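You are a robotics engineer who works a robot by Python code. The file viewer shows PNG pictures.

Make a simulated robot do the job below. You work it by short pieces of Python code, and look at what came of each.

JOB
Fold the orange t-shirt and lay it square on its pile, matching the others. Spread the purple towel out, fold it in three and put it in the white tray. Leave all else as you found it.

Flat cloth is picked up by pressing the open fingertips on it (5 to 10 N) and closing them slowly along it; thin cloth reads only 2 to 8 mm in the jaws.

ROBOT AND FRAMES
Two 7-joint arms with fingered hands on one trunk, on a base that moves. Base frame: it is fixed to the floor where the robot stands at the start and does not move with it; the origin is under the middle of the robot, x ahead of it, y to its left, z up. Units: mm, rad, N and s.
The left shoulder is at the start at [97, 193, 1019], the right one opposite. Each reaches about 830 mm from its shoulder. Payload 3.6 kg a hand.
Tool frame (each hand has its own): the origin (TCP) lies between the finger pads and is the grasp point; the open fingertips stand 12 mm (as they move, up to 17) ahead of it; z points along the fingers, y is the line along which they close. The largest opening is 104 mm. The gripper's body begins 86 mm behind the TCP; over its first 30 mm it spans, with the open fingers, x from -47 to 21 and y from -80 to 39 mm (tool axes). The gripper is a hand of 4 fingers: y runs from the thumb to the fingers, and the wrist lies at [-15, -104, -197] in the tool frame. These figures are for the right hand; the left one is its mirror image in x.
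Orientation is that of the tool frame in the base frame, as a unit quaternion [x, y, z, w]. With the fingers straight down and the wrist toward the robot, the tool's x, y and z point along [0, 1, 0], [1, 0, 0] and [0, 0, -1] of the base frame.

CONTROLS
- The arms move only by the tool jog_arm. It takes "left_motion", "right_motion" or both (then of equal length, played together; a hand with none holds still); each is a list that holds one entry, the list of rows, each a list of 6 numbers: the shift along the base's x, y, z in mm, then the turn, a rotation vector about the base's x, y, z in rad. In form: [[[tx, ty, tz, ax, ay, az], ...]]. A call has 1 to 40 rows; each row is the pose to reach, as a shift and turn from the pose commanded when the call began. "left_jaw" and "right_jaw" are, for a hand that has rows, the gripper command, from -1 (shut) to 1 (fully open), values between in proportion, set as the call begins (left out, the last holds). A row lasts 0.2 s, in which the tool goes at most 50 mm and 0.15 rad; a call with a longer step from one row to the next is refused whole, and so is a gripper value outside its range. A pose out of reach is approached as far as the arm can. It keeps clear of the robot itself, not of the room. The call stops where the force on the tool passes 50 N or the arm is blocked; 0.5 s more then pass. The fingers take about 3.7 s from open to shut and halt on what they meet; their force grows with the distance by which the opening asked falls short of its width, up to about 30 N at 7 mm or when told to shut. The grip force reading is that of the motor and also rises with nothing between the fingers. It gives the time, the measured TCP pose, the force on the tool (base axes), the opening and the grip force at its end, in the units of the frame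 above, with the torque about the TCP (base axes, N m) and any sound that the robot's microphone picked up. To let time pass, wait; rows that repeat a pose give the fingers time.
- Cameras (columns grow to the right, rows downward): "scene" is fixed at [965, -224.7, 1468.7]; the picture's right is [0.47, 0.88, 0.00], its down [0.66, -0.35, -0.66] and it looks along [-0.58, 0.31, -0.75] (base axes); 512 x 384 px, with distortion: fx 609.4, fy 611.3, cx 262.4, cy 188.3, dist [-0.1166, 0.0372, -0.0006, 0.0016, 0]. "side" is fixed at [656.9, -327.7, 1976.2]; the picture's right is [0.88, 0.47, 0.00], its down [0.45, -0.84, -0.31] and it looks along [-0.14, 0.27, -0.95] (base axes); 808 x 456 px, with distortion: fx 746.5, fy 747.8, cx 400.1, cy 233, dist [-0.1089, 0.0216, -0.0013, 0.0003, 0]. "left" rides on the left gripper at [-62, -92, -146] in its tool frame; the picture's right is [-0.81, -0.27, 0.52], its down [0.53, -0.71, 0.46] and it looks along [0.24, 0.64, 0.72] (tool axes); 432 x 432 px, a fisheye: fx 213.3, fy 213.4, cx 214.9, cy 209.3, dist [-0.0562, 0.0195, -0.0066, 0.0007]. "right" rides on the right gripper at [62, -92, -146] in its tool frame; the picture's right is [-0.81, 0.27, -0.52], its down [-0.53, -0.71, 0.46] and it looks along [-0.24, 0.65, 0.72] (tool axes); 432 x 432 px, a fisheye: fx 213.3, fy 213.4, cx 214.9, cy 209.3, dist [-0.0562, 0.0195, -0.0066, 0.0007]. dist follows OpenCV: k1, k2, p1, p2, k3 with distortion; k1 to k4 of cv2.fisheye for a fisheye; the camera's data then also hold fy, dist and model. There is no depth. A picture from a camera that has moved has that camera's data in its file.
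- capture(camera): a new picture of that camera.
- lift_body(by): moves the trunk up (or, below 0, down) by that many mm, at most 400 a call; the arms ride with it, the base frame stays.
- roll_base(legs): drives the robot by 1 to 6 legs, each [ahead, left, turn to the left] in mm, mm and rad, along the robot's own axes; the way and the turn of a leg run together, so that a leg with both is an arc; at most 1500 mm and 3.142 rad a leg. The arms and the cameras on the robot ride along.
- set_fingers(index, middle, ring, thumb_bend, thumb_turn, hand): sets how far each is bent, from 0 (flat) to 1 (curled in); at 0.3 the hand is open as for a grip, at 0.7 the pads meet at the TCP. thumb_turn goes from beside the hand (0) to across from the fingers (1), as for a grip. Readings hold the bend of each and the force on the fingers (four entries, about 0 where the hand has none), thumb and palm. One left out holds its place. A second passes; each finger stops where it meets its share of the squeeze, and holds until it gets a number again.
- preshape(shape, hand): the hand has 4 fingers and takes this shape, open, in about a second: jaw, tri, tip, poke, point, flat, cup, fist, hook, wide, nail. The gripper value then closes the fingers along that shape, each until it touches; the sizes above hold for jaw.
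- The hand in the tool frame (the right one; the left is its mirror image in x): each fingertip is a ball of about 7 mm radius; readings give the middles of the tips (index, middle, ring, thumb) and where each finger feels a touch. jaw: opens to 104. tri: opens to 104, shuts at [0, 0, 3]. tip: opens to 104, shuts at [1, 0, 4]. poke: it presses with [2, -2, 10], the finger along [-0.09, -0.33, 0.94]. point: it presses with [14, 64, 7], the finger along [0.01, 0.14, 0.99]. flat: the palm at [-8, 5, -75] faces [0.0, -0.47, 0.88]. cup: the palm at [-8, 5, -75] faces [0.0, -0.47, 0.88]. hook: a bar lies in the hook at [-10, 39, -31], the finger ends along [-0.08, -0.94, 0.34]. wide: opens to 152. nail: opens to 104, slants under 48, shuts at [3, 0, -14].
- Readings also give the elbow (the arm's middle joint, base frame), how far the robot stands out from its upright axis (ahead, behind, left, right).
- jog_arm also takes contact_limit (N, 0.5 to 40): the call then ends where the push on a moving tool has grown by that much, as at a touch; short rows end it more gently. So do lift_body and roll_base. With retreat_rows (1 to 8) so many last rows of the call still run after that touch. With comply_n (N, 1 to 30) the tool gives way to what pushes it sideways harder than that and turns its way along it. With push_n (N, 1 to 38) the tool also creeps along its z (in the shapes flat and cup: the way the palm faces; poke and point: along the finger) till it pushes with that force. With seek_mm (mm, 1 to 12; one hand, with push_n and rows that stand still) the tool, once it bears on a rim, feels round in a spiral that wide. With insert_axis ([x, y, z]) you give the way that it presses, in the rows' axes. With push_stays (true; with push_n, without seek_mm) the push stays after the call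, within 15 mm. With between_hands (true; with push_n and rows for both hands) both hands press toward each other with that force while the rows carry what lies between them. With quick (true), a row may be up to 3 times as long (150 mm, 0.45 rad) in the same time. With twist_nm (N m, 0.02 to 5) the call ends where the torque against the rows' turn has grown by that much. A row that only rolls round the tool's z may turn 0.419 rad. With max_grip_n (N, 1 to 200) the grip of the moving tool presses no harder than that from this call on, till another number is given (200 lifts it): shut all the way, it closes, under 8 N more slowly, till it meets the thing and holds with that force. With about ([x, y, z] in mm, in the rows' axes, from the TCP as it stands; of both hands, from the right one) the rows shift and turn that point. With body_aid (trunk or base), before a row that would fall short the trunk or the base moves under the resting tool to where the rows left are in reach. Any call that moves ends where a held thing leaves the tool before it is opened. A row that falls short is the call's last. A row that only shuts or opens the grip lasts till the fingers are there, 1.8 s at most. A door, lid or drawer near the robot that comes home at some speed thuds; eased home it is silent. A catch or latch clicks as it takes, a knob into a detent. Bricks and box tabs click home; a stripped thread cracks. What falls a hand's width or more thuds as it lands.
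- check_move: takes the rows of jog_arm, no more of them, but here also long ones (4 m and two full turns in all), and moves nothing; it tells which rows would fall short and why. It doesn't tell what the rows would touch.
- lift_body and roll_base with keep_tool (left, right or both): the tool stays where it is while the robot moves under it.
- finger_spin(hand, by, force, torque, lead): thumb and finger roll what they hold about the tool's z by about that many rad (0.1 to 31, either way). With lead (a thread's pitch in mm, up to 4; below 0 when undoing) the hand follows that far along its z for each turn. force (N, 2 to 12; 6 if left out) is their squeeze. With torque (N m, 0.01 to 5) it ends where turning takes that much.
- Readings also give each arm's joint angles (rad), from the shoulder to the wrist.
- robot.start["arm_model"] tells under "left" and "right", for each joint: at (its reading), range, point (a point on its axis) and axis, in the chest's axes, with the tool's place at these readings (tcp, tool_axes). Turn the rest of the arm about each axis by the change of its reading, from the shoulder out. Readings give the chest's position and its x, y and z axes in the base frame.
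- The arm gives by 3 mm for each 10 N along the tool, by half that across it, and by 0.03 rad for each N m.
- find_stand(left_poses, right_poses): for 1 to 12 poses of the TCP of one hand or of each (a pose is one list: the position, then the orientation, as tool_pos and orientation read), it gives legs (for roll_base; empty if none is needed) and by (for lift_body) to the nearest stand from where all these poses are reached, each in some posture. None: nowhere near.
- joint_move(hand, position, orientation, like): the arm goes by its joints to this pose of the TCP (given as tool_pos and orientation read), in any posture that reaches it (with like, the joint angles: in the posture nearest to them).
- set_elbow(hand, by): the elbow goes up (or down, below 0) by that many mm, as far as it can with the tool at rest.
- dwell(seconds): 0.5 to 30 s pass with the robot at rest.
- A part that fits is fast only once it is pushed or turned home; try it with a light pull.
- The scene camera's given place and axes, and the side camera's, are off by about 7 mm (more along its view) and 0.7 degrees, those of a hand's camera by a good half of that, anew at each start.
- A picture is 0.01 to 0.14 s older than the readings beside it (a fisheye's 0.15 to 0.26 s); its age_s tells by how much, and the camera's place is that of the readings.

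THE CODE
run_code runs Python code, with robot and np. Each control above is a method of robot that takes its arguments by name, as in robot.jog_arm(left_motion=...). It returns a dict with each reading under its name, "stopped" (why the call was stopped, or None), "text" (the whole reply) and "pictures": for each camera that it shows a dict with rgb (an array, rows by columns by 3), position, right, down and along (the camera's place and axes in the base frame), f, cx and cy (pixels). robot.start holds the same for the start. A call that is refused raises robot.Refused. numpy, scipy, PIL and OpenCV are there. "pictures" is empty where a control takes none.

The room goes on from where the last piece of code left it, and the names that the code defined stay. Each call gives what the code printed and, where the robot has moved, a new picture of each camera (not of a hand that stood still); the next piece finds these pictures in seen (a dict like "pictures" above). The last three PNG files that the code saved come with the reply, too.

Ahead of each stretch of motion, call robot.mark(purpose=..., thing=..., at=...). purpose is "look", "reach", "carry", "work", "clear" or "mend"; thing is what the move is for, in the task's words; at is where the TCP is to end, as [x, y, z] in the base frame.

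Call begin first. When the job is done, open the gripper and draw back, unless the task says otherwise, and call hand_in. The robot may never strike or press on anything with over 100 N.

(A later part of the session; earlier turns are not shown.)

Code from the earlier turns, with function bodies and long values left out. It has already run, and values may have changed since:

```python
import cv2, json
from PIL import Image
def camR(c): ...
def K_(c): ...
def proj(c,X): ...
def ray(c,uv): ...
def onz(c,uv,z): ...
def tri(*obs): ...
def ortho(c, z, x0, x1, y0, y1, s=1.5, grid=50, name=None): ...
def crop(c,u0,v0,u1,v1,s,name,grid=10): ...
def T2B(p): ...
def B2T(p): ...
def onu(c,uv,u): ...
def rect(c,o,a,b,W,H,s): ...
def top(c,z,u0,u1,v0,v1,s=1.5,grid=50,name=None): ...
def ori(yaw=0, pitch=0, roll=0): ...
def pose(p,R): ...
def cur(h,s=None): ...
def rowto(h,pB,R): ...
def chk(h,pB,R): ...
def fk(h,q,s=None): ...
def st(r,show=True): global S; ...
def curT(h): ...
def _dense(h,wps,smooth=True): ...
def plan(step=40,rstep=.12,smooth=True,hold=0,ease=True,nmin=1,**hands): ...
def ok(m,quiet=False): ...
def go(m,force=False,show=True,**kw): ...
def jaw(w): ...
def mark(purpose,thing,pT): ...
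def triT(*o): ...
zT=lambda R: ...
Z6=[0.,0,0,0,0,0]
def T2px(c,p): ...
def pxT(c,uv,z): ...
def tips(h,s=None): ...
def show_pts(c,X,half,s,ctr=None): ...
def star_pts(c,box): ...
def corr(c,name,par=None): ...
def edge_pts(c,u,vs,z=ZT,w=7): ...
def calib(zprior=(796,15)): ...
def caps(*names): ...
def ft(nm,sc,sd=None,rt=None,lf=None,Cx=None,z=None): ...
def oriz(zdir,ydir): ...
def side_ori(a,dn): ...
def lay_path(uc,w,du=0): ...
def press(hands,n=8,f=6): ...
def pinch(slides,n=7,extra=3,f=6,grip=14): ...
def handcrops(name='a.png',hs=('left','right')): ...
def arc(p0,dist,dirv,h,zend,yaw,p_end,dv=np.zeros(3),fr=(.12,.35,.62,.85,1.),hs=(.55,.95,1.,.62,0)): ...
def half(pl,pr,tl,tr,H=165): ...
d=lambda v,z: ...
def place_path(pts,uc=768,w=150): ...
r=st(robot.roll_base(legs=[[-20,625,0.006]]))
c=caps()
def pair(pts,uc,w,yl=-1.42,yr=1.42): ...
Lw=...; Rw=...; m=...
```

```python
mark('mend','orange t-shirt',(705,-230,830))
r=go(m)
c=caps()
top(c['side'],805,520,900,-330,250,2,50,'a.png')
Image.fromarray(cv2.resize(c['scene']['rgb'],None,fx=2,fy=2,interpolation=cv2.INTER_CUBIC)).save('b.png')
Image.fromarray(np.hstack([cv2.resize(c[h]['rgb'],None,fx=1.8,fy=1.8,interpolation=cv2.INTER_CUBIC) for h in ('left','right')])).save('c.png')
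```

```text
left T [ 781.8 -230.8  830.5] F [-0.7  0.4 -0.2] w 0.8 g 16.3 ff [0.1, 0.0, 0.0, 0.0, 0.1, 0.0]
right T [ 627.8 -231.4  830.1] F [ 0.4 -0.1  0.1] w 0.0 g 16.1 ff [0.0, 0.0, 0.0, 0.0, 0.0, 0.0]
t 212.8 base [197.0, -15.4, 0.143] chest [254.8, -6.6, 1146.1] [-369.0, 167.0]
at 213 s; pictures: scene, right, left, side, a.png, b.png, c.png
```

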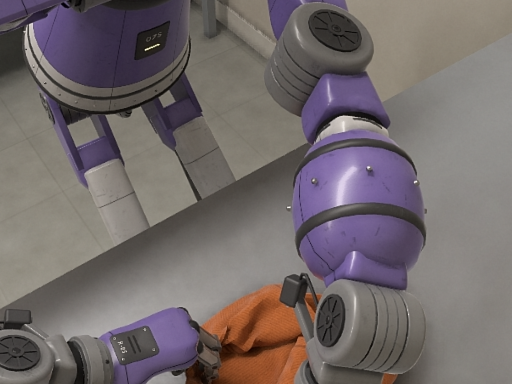

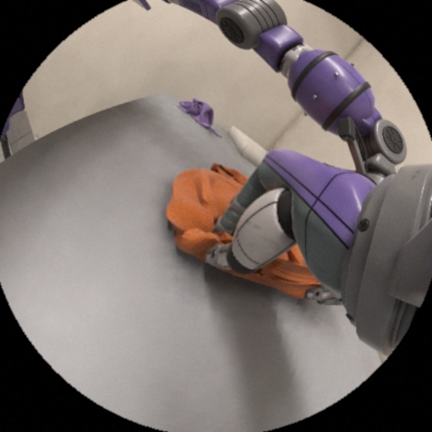

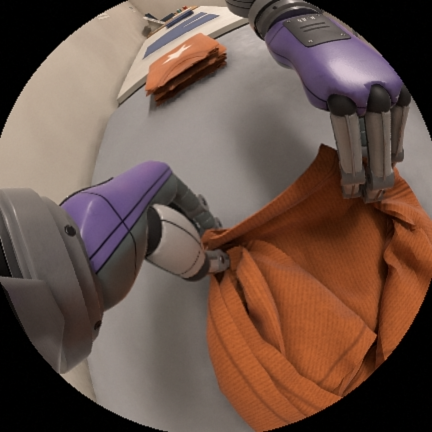

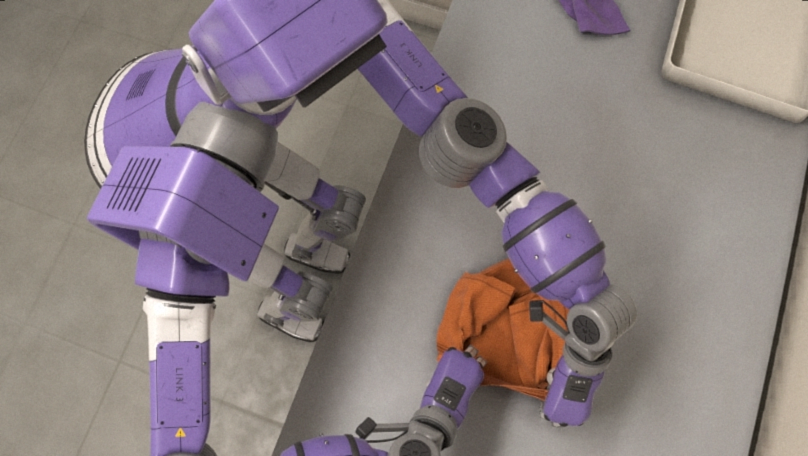

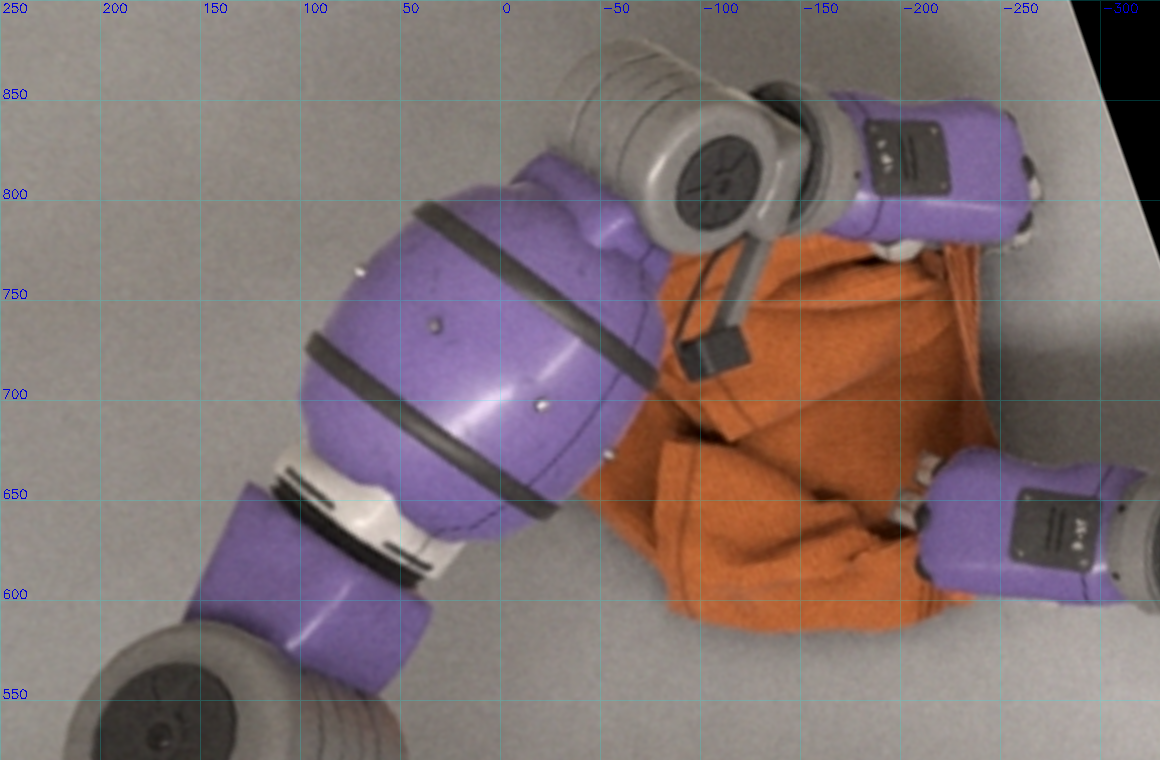

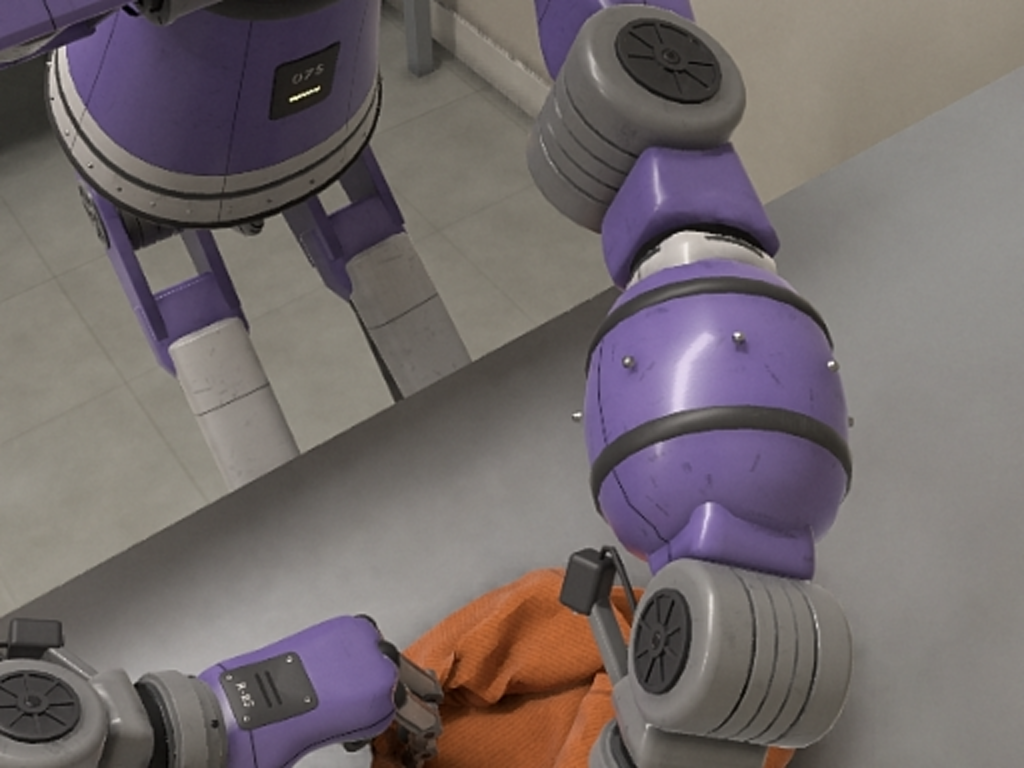

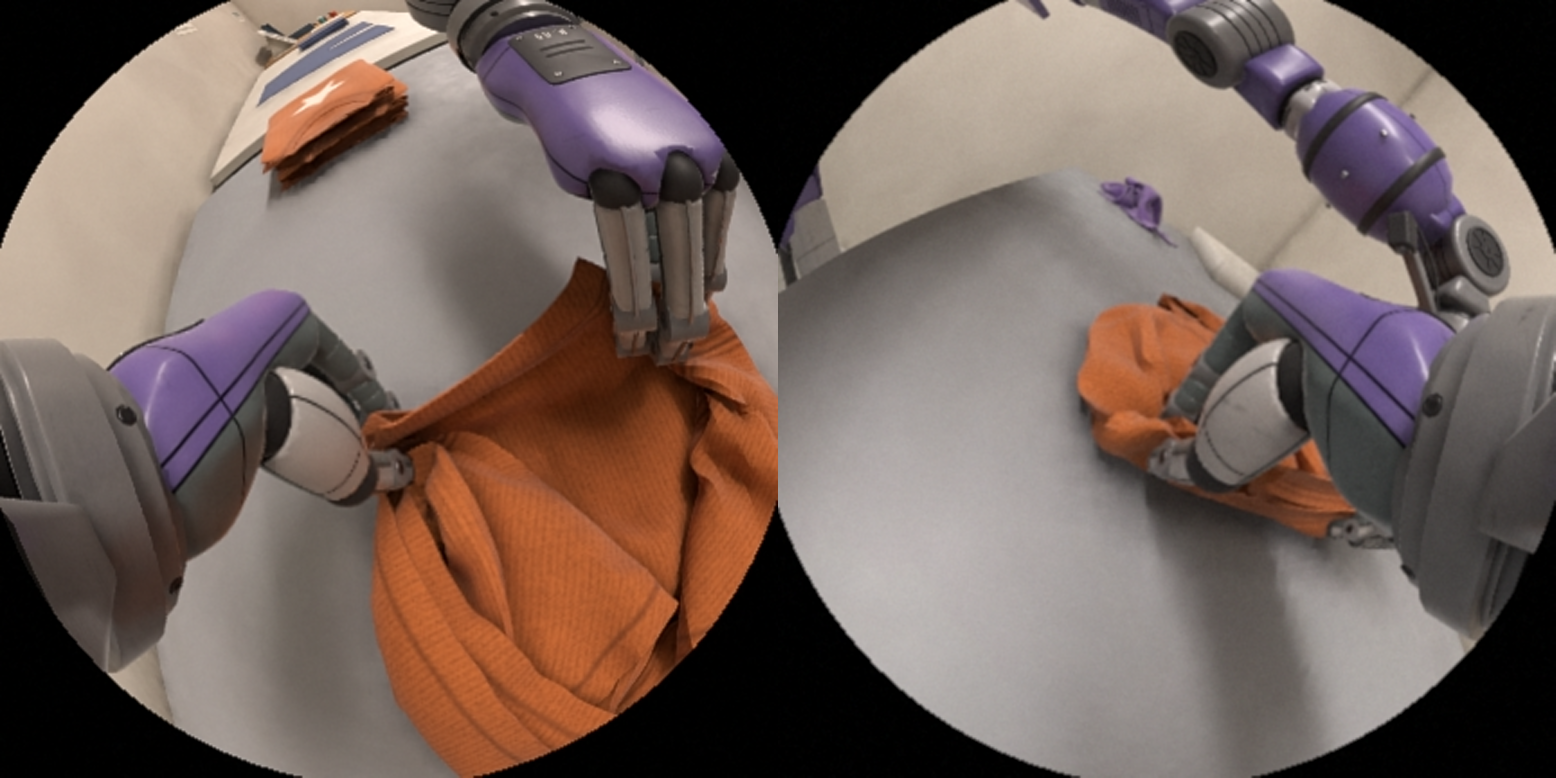

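```python
mark('clear','orange t-shirt',(760,60,960))
pl,Rl=curT('left'); pr,Rr=curT('right')
m=plan(step=4,hold=3,left=[(pl+[0,-3,-9],Rl)],right=[(pr+[0,-3,-9],Rr)])
r=go(m,left_jaw=jaw(30),right_jaw=jaw(30))
pl,Rl=curT('left'); pr,Rr=curT('right')
m=plan(step=40,left=[(pl+[0,-3,45],Rl),(pl+[15,60,120],ori(-1.3,.05)),((830,190,980),ori(-1.1,.1))],
 right=[(pr+[0,-6,45],Rr),(pr+[-20,-50,100],ori(1.35,.25)),((575,-345,950),ori(1.25,.15))])
r=go(m,left_jaw=jaw(36),right_jaw=jaw(36))
c=caps()
top(c['side'],808,540,860,-300,100,3,50,'a.png')
top(c['scene'],808,540,860,-300,100,3,50,'b.png')
Image.fromarray(np.hstack([cv2.resize(c[h]['rgb'],None,fx=1.8,fy=1.8,interpolation=cv2.INTER_CUBIC) for h in ('left','right')])).save('c.png')
```

```text
CHECK: 7 rows ['left hand would fall short: row 3, 4, 5 (row 3: joint 2 at its end (1 is at the shoulder); short by 4.0 mm and 0.0 rad; the last pose is in reach with the trunk moved by -50.0 mm; with body_aid the robot looks for a place from which the rows are in reach)']
Traceback (most recent call last):
  File "code81", line 5, in <module>
    r=go(m,left_jaw=jaw(30),right_jaw=jaw(30))
  File "code10", line 48, in go
    if not force and not ok(m,True): raise RuntimeError('not in reach')
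                                     ^^^^^^^^^^^^^^^^^^^^^^^^^^^^^^^^^^
RuntimeError: not in reach
at 213 s; pictures: scene, side
```

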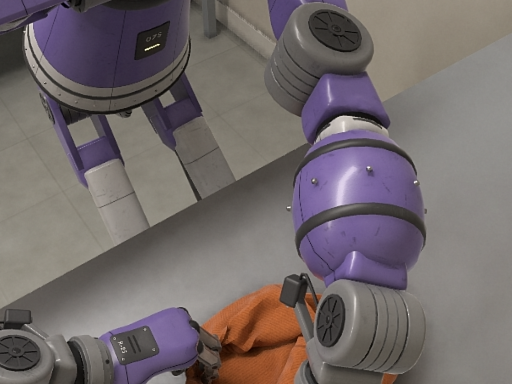

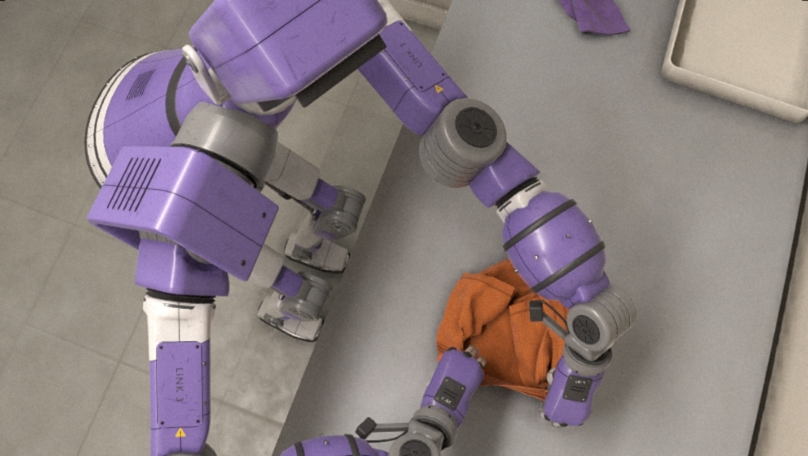

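```python
r=st(robot.jog_arm(left_motion=[[Z6]],right_motion=[[Z6]],left_jaw=jaw(30),right_jaw=jaw(30)))
pl,Rl=curT('left'); pr,Rr=curT('right')
m=plan(step=40,left=[(pl+[0,0,45],Rl),(pl+[15,60,120],ori(-1.3,.05)),((830,190,980),ori(-1.1,.1))],
 right=[(pr+[0,-6,45],Rr),(pr+[-15,-50,100],ori(1.35,.25)),((590,-345,950),ori(1.25,.15))])
r=go(m,left_jaw=jaw(36),right_jaw=jaw(36))
c=caps()
top(c['side'],808,540,860,-300,100,3,50,'a.png')
top(c['scene'],808,540,860,-300,100,3,50,'b.png')
Image.fromarray(np.hstack([cv2.resize(c[h]['rgb'],None,fx=1.8,fy=1.8,interpolation=cv2.INTER_CUBIC) for h in ('left','right')])).save('c.png')
```

```text
left T [ 781.9 -230.9  830.5] F [ 0.   0.  -0.3] w 30.2 g 0.1 ff [0.0, 0.0, 0.0, 0.0, 0.1, 0.0]
right T [ 627.4 -231.2  830.1] F [-0.2 -0.2  0. ] w 30.4 g 0.1 ff [0.0, 0.1, 0.0, 0.1, 0.0, 0.0]
t 215.2 base [197.0, -15.4, 0.143] chest [254.8, -6.8, 1146.0] [-369.0, 167.0]
left T [830.6 190.  979.4] F [-0.3 -0.2 -0.2] w 35.2 g 0.1 ff [0.1, 0.0, 0.0, 0.0, 0.0, 0.0]
right T [ 589.9 -345.2  949.5] F [-0.2 -0.4  0. ] w 35.1 g 0.0 ff [0.1, 0.1, 0.1, 0.1, 0.0, 0.0]
t 218.7 base [197.0, -15.5, 0.143] chest [254.8, -6.9, 1146.2] [-369.0, 167.0]
at 219 s; pictures: scene, right, left, side, a.png, b.png, c.png
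```

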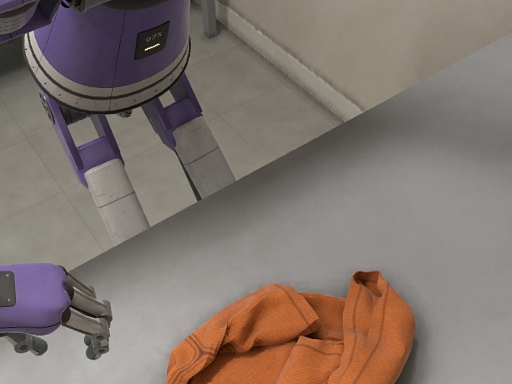

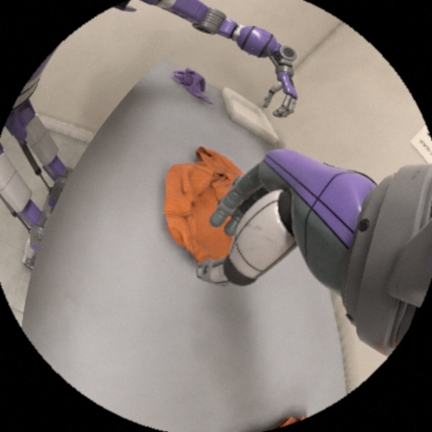

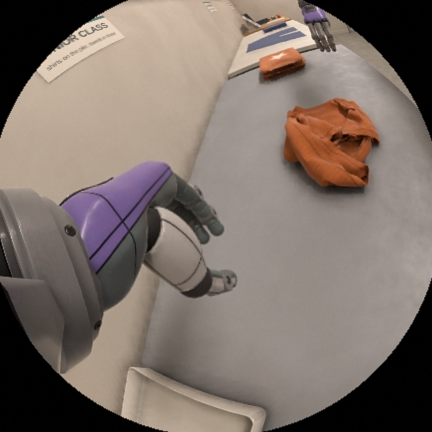

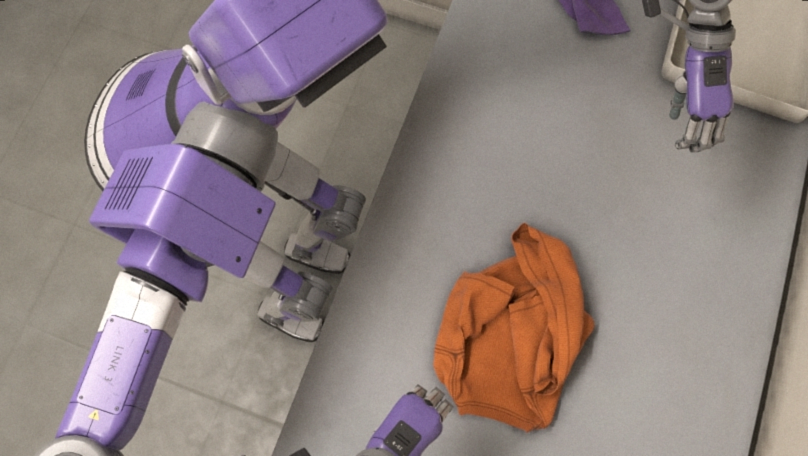

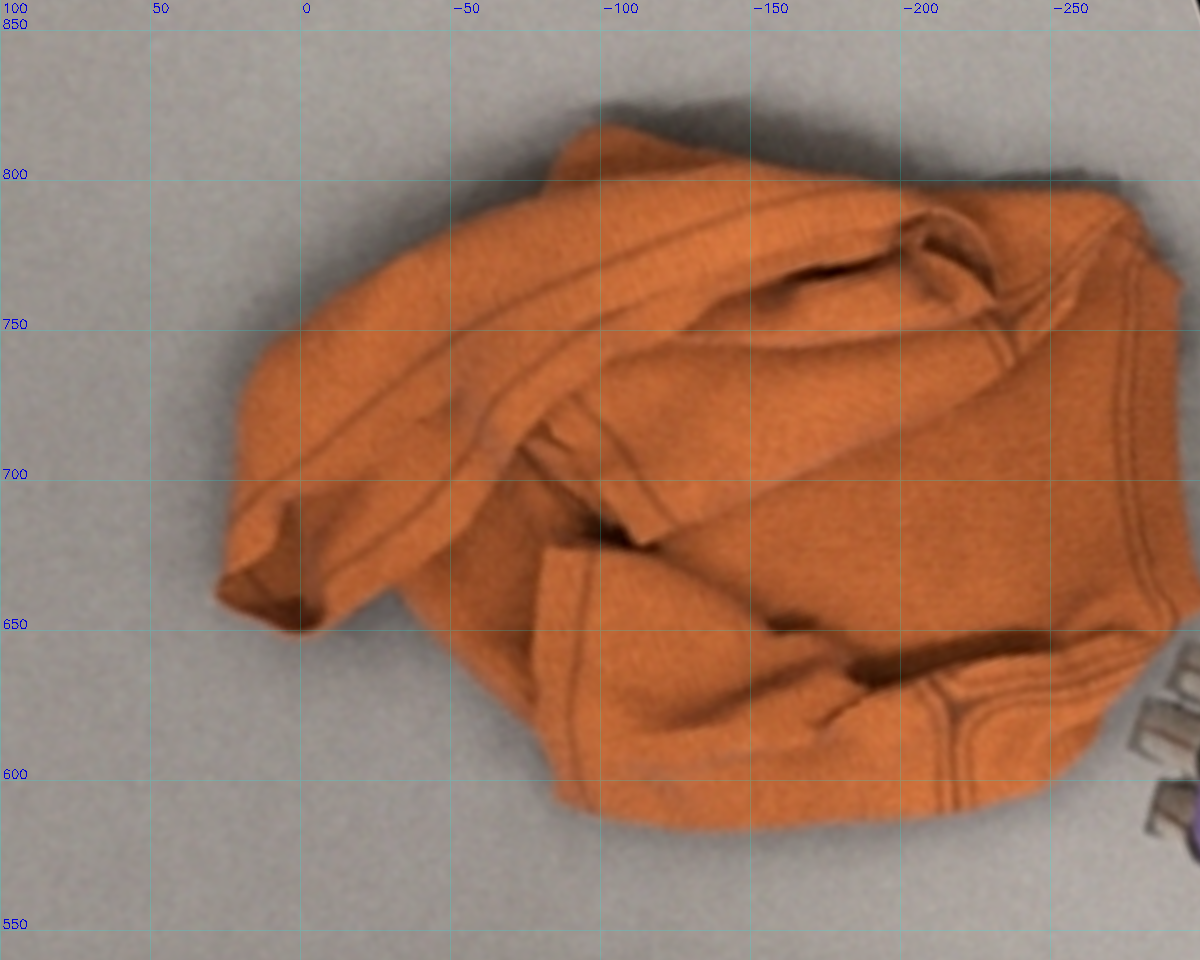

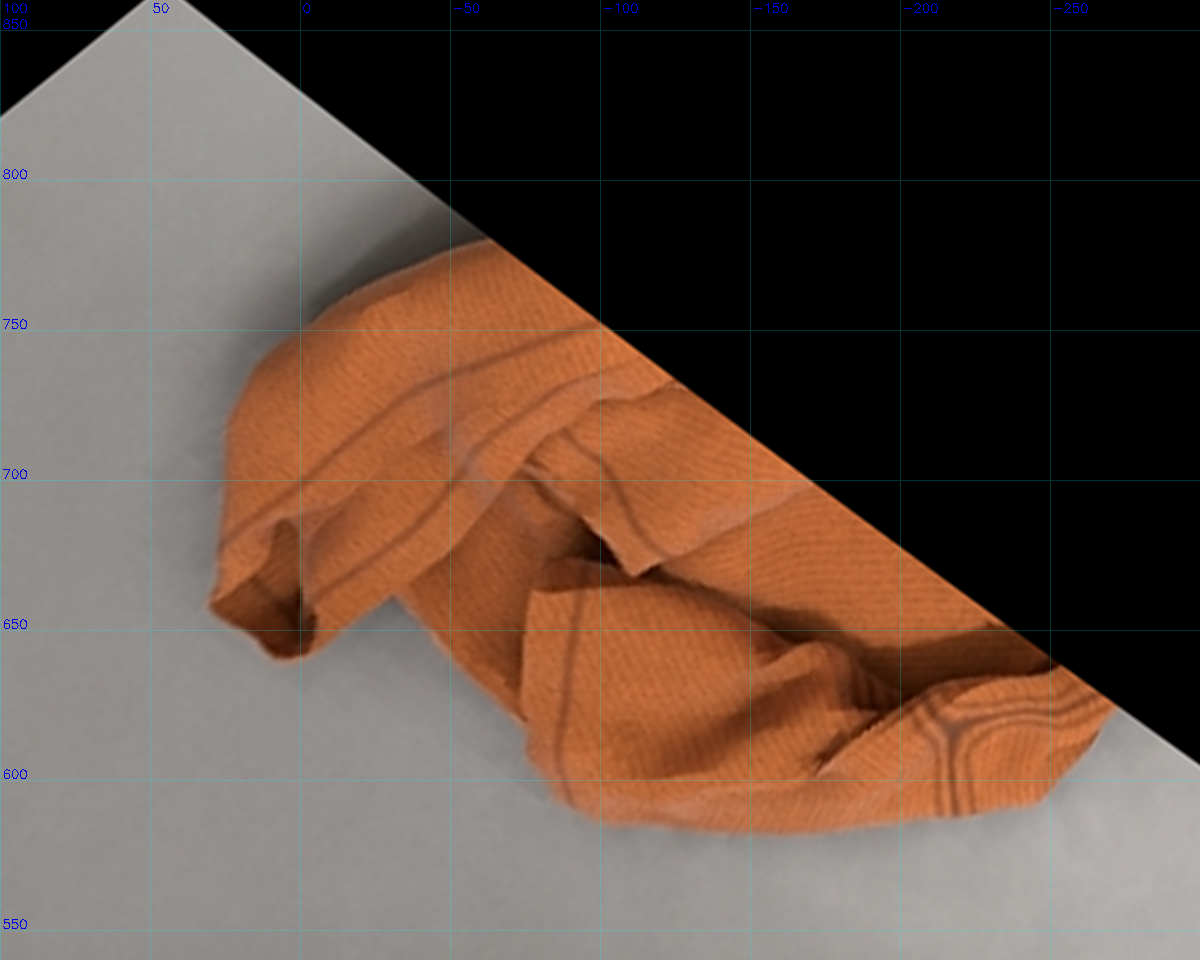

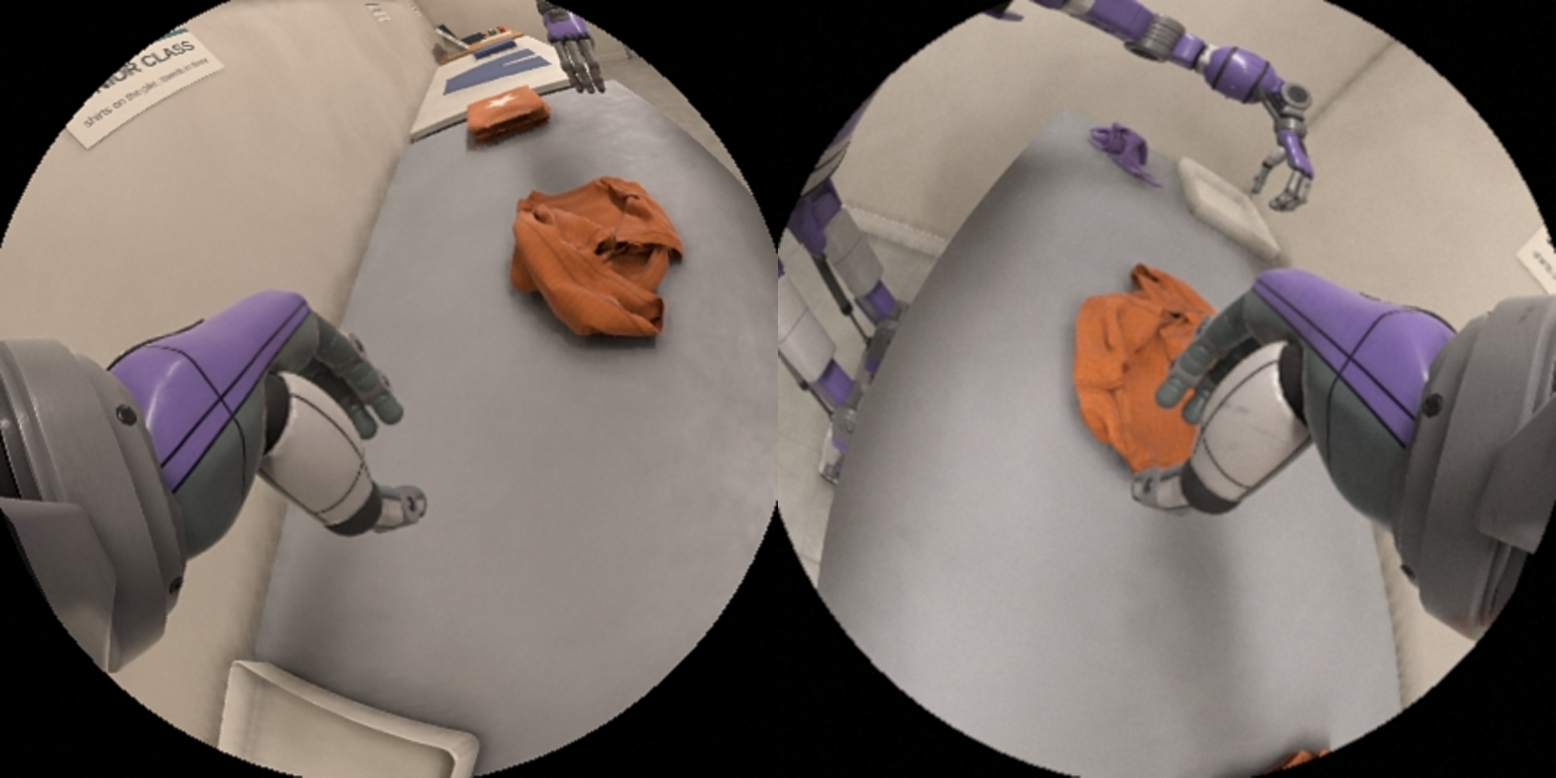

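```python
crop(c['scene'],280,255,440,384,7,'a.png')
crop(c['side'],480,210,620,440,5,'b.png')
crop(c['left'],275,90,395,200,8,'c.png')
```

```text
at 219 s; pictures: a.png, b.png, c.png
```

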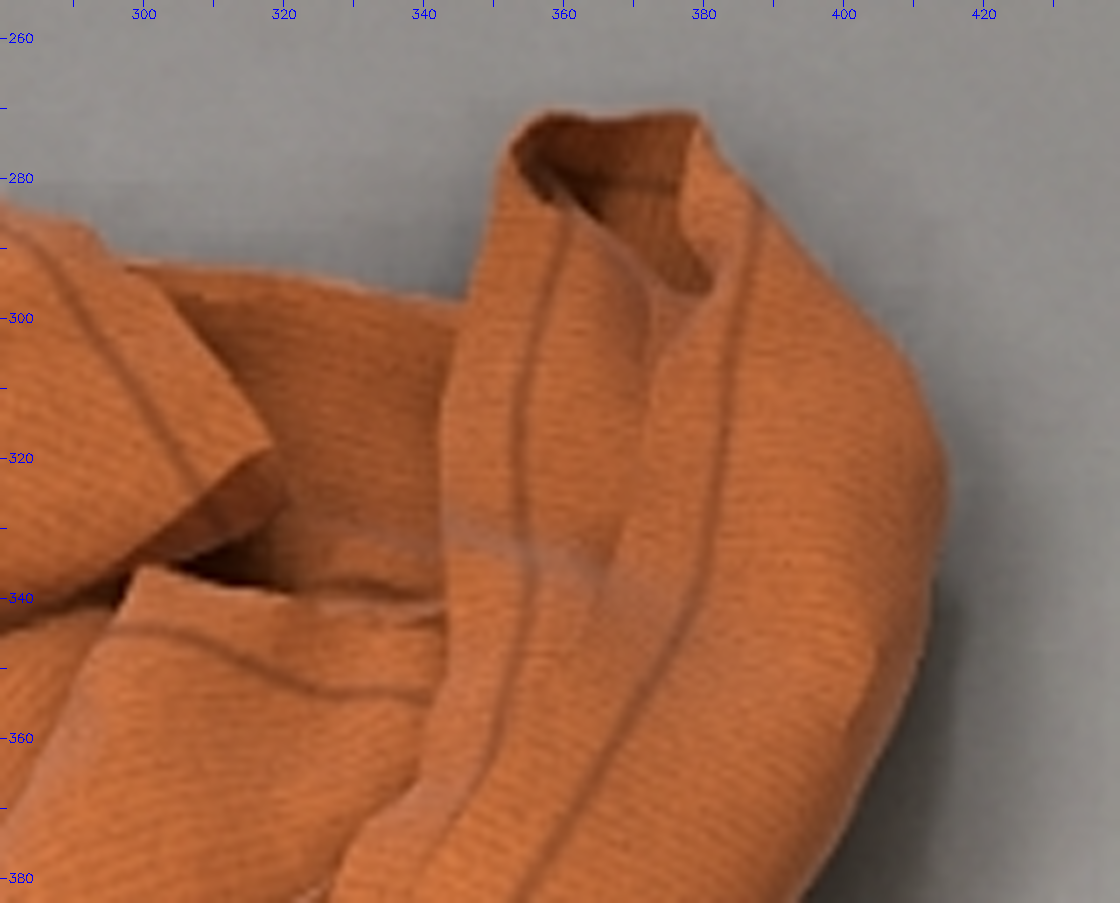

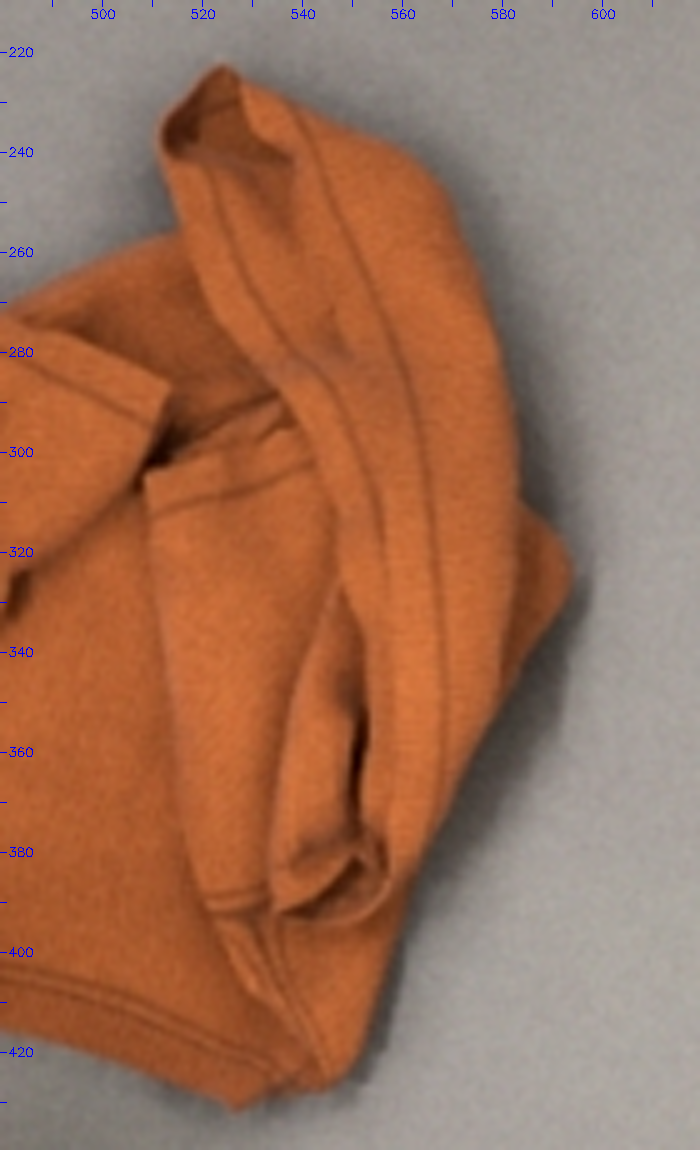

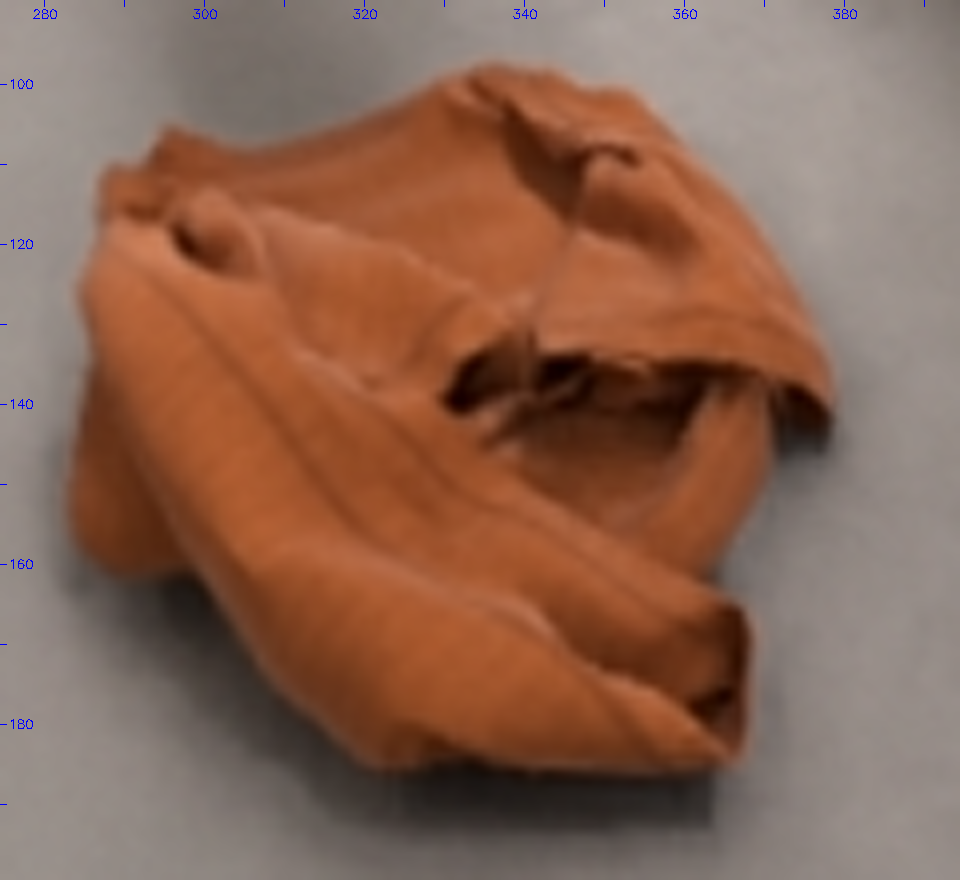

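```python
print('near tip',triT((c['scene'],(379,271)),(c['side'],(524.5,222.5)),(c['left'],(366,184))))
print('near loop',triT((c['scene'],(353,277)),(c['side'],(512,237)),(c['left'],(367,166))))
print('near notch',triT((c['scene'],(379,297)),(c['side'],(538,241)),(c['left'],(350,174))))
print('far fold',triT((c['side'],(557,384)),(c['left'],(289,118))))
print('far fold2',triT((c['side'],(550,381)),(c['left'],(297,117))))
print('far fold3',triT((c['side'],(537,392)),(c['left'],(301,113))))
print('near sleeve corner',triT((c['scene'],(318,318)),(c['side'],(513,286)),(c['left'],(342,134))))
print('far sleeve corner',triT((c['scene'],(300,336)),(c['side'],(508,305))))
print('near shoulder pt',triT((c['scene'],(203,350)),(c['side'],(463,354))))
print('bulge',triT((c['scene'],(414,323)),(c['side'],(567,247)),(c['left'],(322,185))))
```

```text
near tip (array([661.4,  25. , 816.9]), [0.2, 0.1, 0.1])
near loop (array([649.3,  -9.3, 822.2]), [1.4, 1.3, 0.6])
near notch (array([689.4,  -1.1, 819.8]), [2.2, 2.8, 2.8])
far fold (array([ 786., -213.,  833.]), [1.3, 1.3])
far fold2 (array([ 769.9, -211.9,  830.7]), [3.6, 3.6])
far fold3 (array([ 756.9, -233.7,  825.9]), [3.3, 3.3])
near sleeve corner (array([675.4, -91. , 839.8]), [0.2, 1.3, 1.3])
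far sleeve corner (array([ 676.7, -119.2,  829. ]), [0.5, 0.5])
near shoulder pt (array([ 633.7, -222.1,  848.9]), [1.6, 1.6])
bulge (array([742. ,   7.8, 816.3]), [0.7, 2.4, 2.5])
at 219 s; pictures: none, as the robot has not moved
```

```python
mark('mend','orange t-shirt hem corners',(778,-205,880))
m=plan(step=40,left=[((740,90,950),ori(-1.3,.05)),((662,6,872),ori(-1.4,0))],right=[((700,-280,950),ori(.7,.08)),((778,-205,885),ori(.15,0))])
r=go(m,left_jaw=jaw(44),right_jaw=jaw(40))
c=handcrops('a.png')
top(c['right'],830,700,860,-300,-120,5,20,'b.png')
top(c['left'],818,600,760,-80,80,5,20,'c.png')
```

```text
left T [661.4   5.7 872.1] F [ 0.3  0.3 -0.4] w 42.2 g 0.1 ff [0.0, 0.0, 0.1, 0.0, 0.0, 0.0]
right T [ 777.9 -204.4  885.7] F [-0.6 -0.3  0.1] w 38.9 g 0.1 ff [0.0, 0.0, 0.0, 0.0, 0.0, 0.0]
t 221.4 base [197.0, -15.4, 0.143] chest [254.8, -6.8, 1145.6] [-369.0, 167.0]
at 221 s; pictures: scene, right, left, side, a.png, b.png, c.png
```

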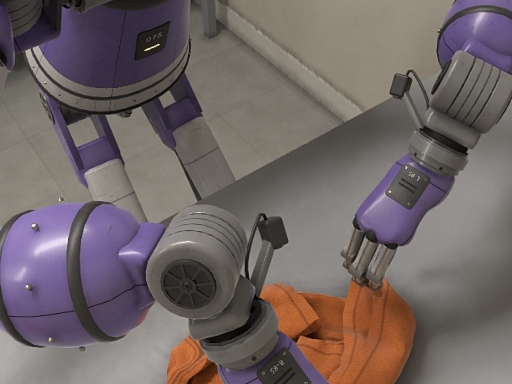

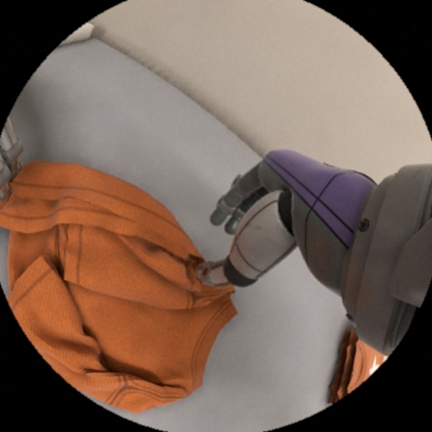

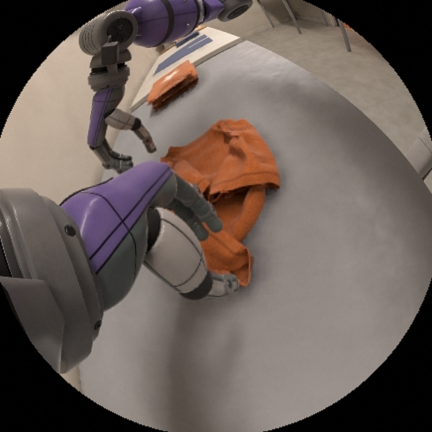

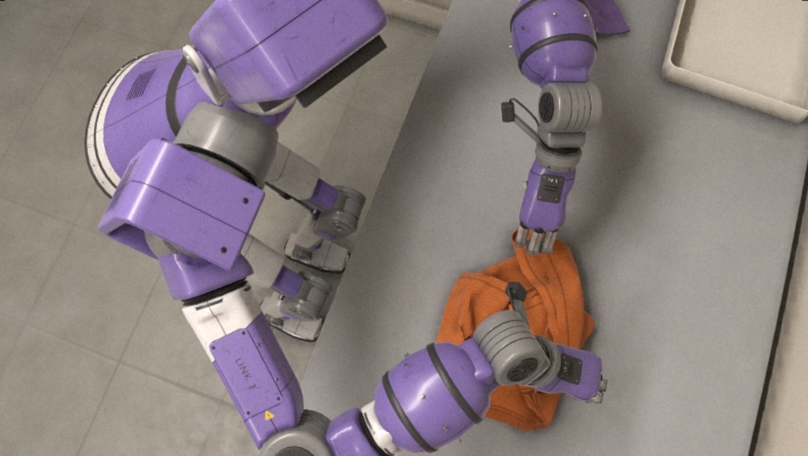

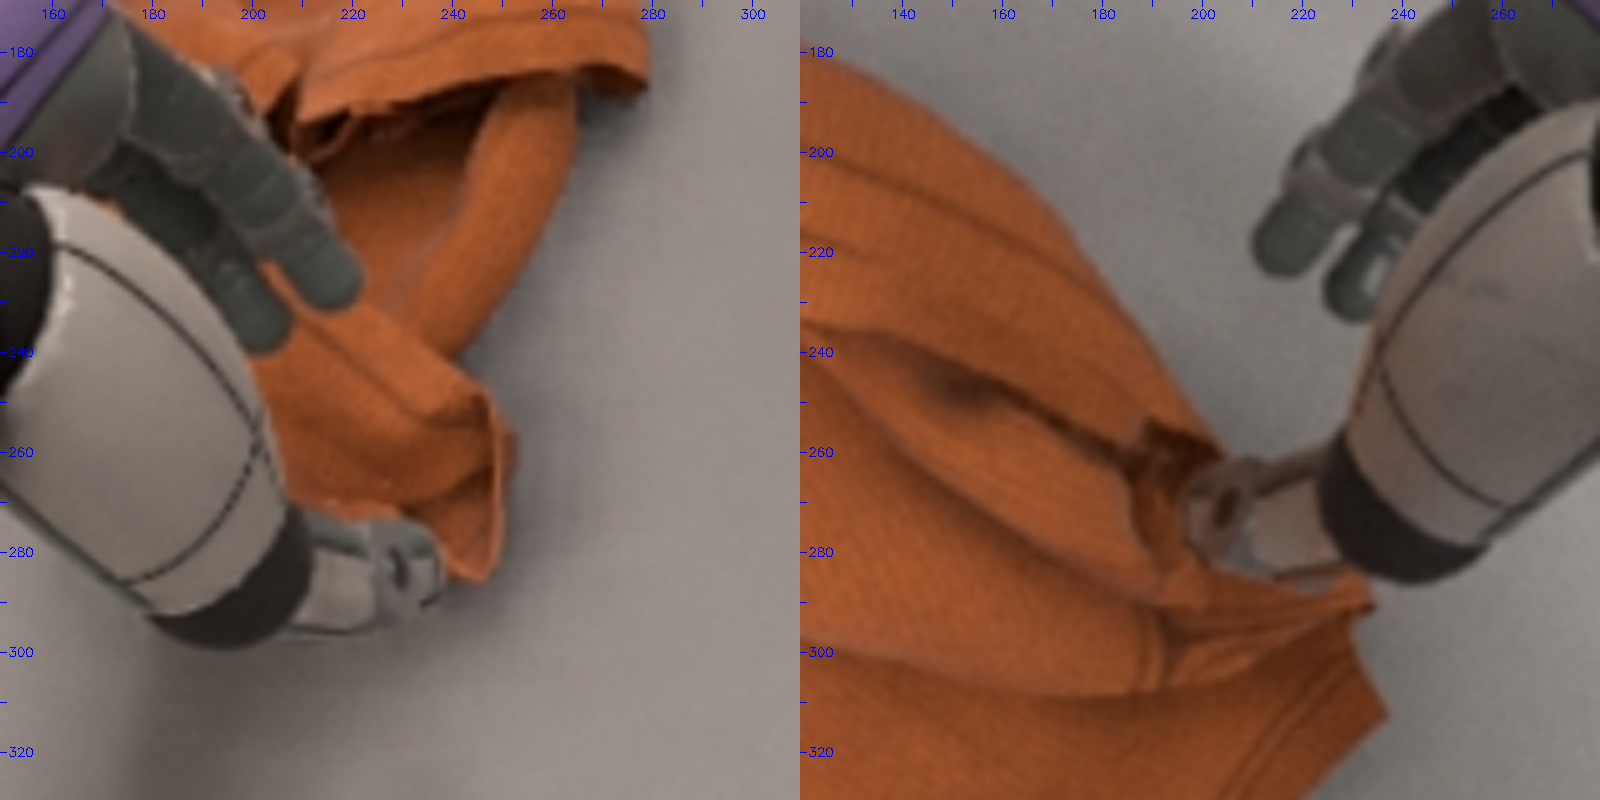

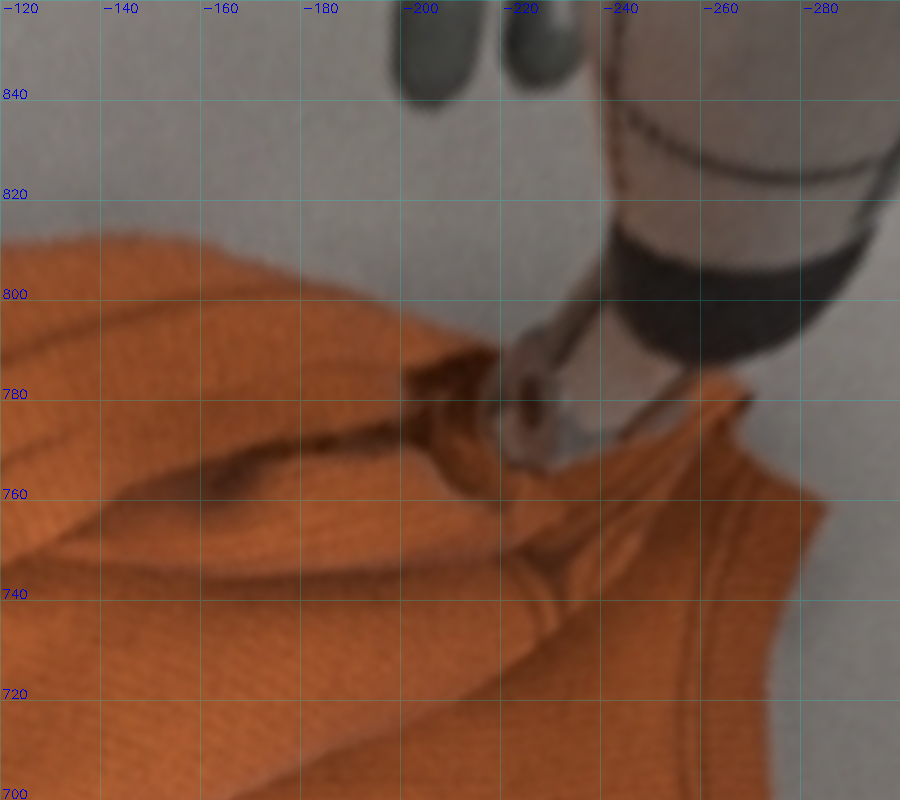

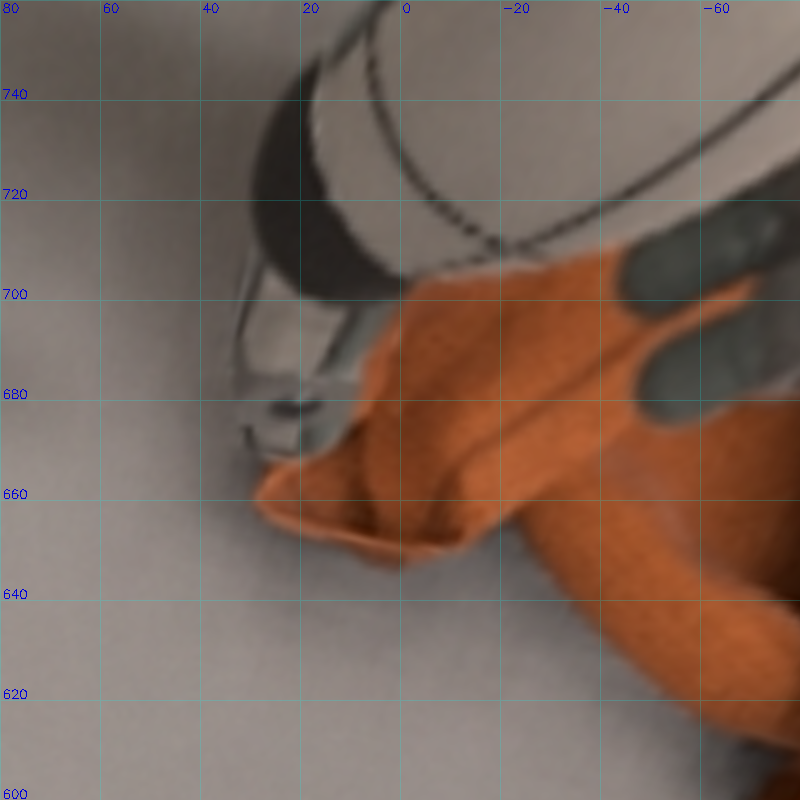

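```python
mark('mend','orange t-shirt hem corners',(780,-206,835))
m=plan(step=22,left=[((662,9,826),ori(-1.4,0))],right=[((780,-206,835),ori(.15,0))])
r=go(m,left_jaw=jaw(46),right_jaw=jaw(35))
r=press(['left'])
c=handcrops('a.png')
```

```text
left T [662.2   8.6 825.5] F [0.3 0.4 0. ] w 45.2 g 0.1 ff [0.0, 0.0, 0.1, 0.1, 0.0, 0.1]
right T [ 780.3 -206.   834.1] F [-0.5 -0.1  0.3] w 36.4 g 0.1 ff [0.1, 0.0, 0.0, 0.0, 0.0, 0.1]
t 222.6 base [197.1, -15.4, 0.143] chest [254.9, -6.8, 1145.6] [-369.0, 167.0]
left T [662.9   8.4 813.9] F [0.  0.1 5.5] w 45.8 g 0.1 ff [0.1, 0.0, 0.0, 0.0, 0.0, 0.0]
right T [ 779.9 -206.3  834.6] F [-0.3 -0.3  0.2] w 36.4 g 0.0 ff [0.0, 0.0, 0.0, 0.1, 0.0, 0.0]
t 224.6 base [197.0, -15.5, 0.143] chest [254.5, -6.9, 1145.6] [-369.0, 167.0]
at 225 s; pictures: scene, right, left, side, a.png
```

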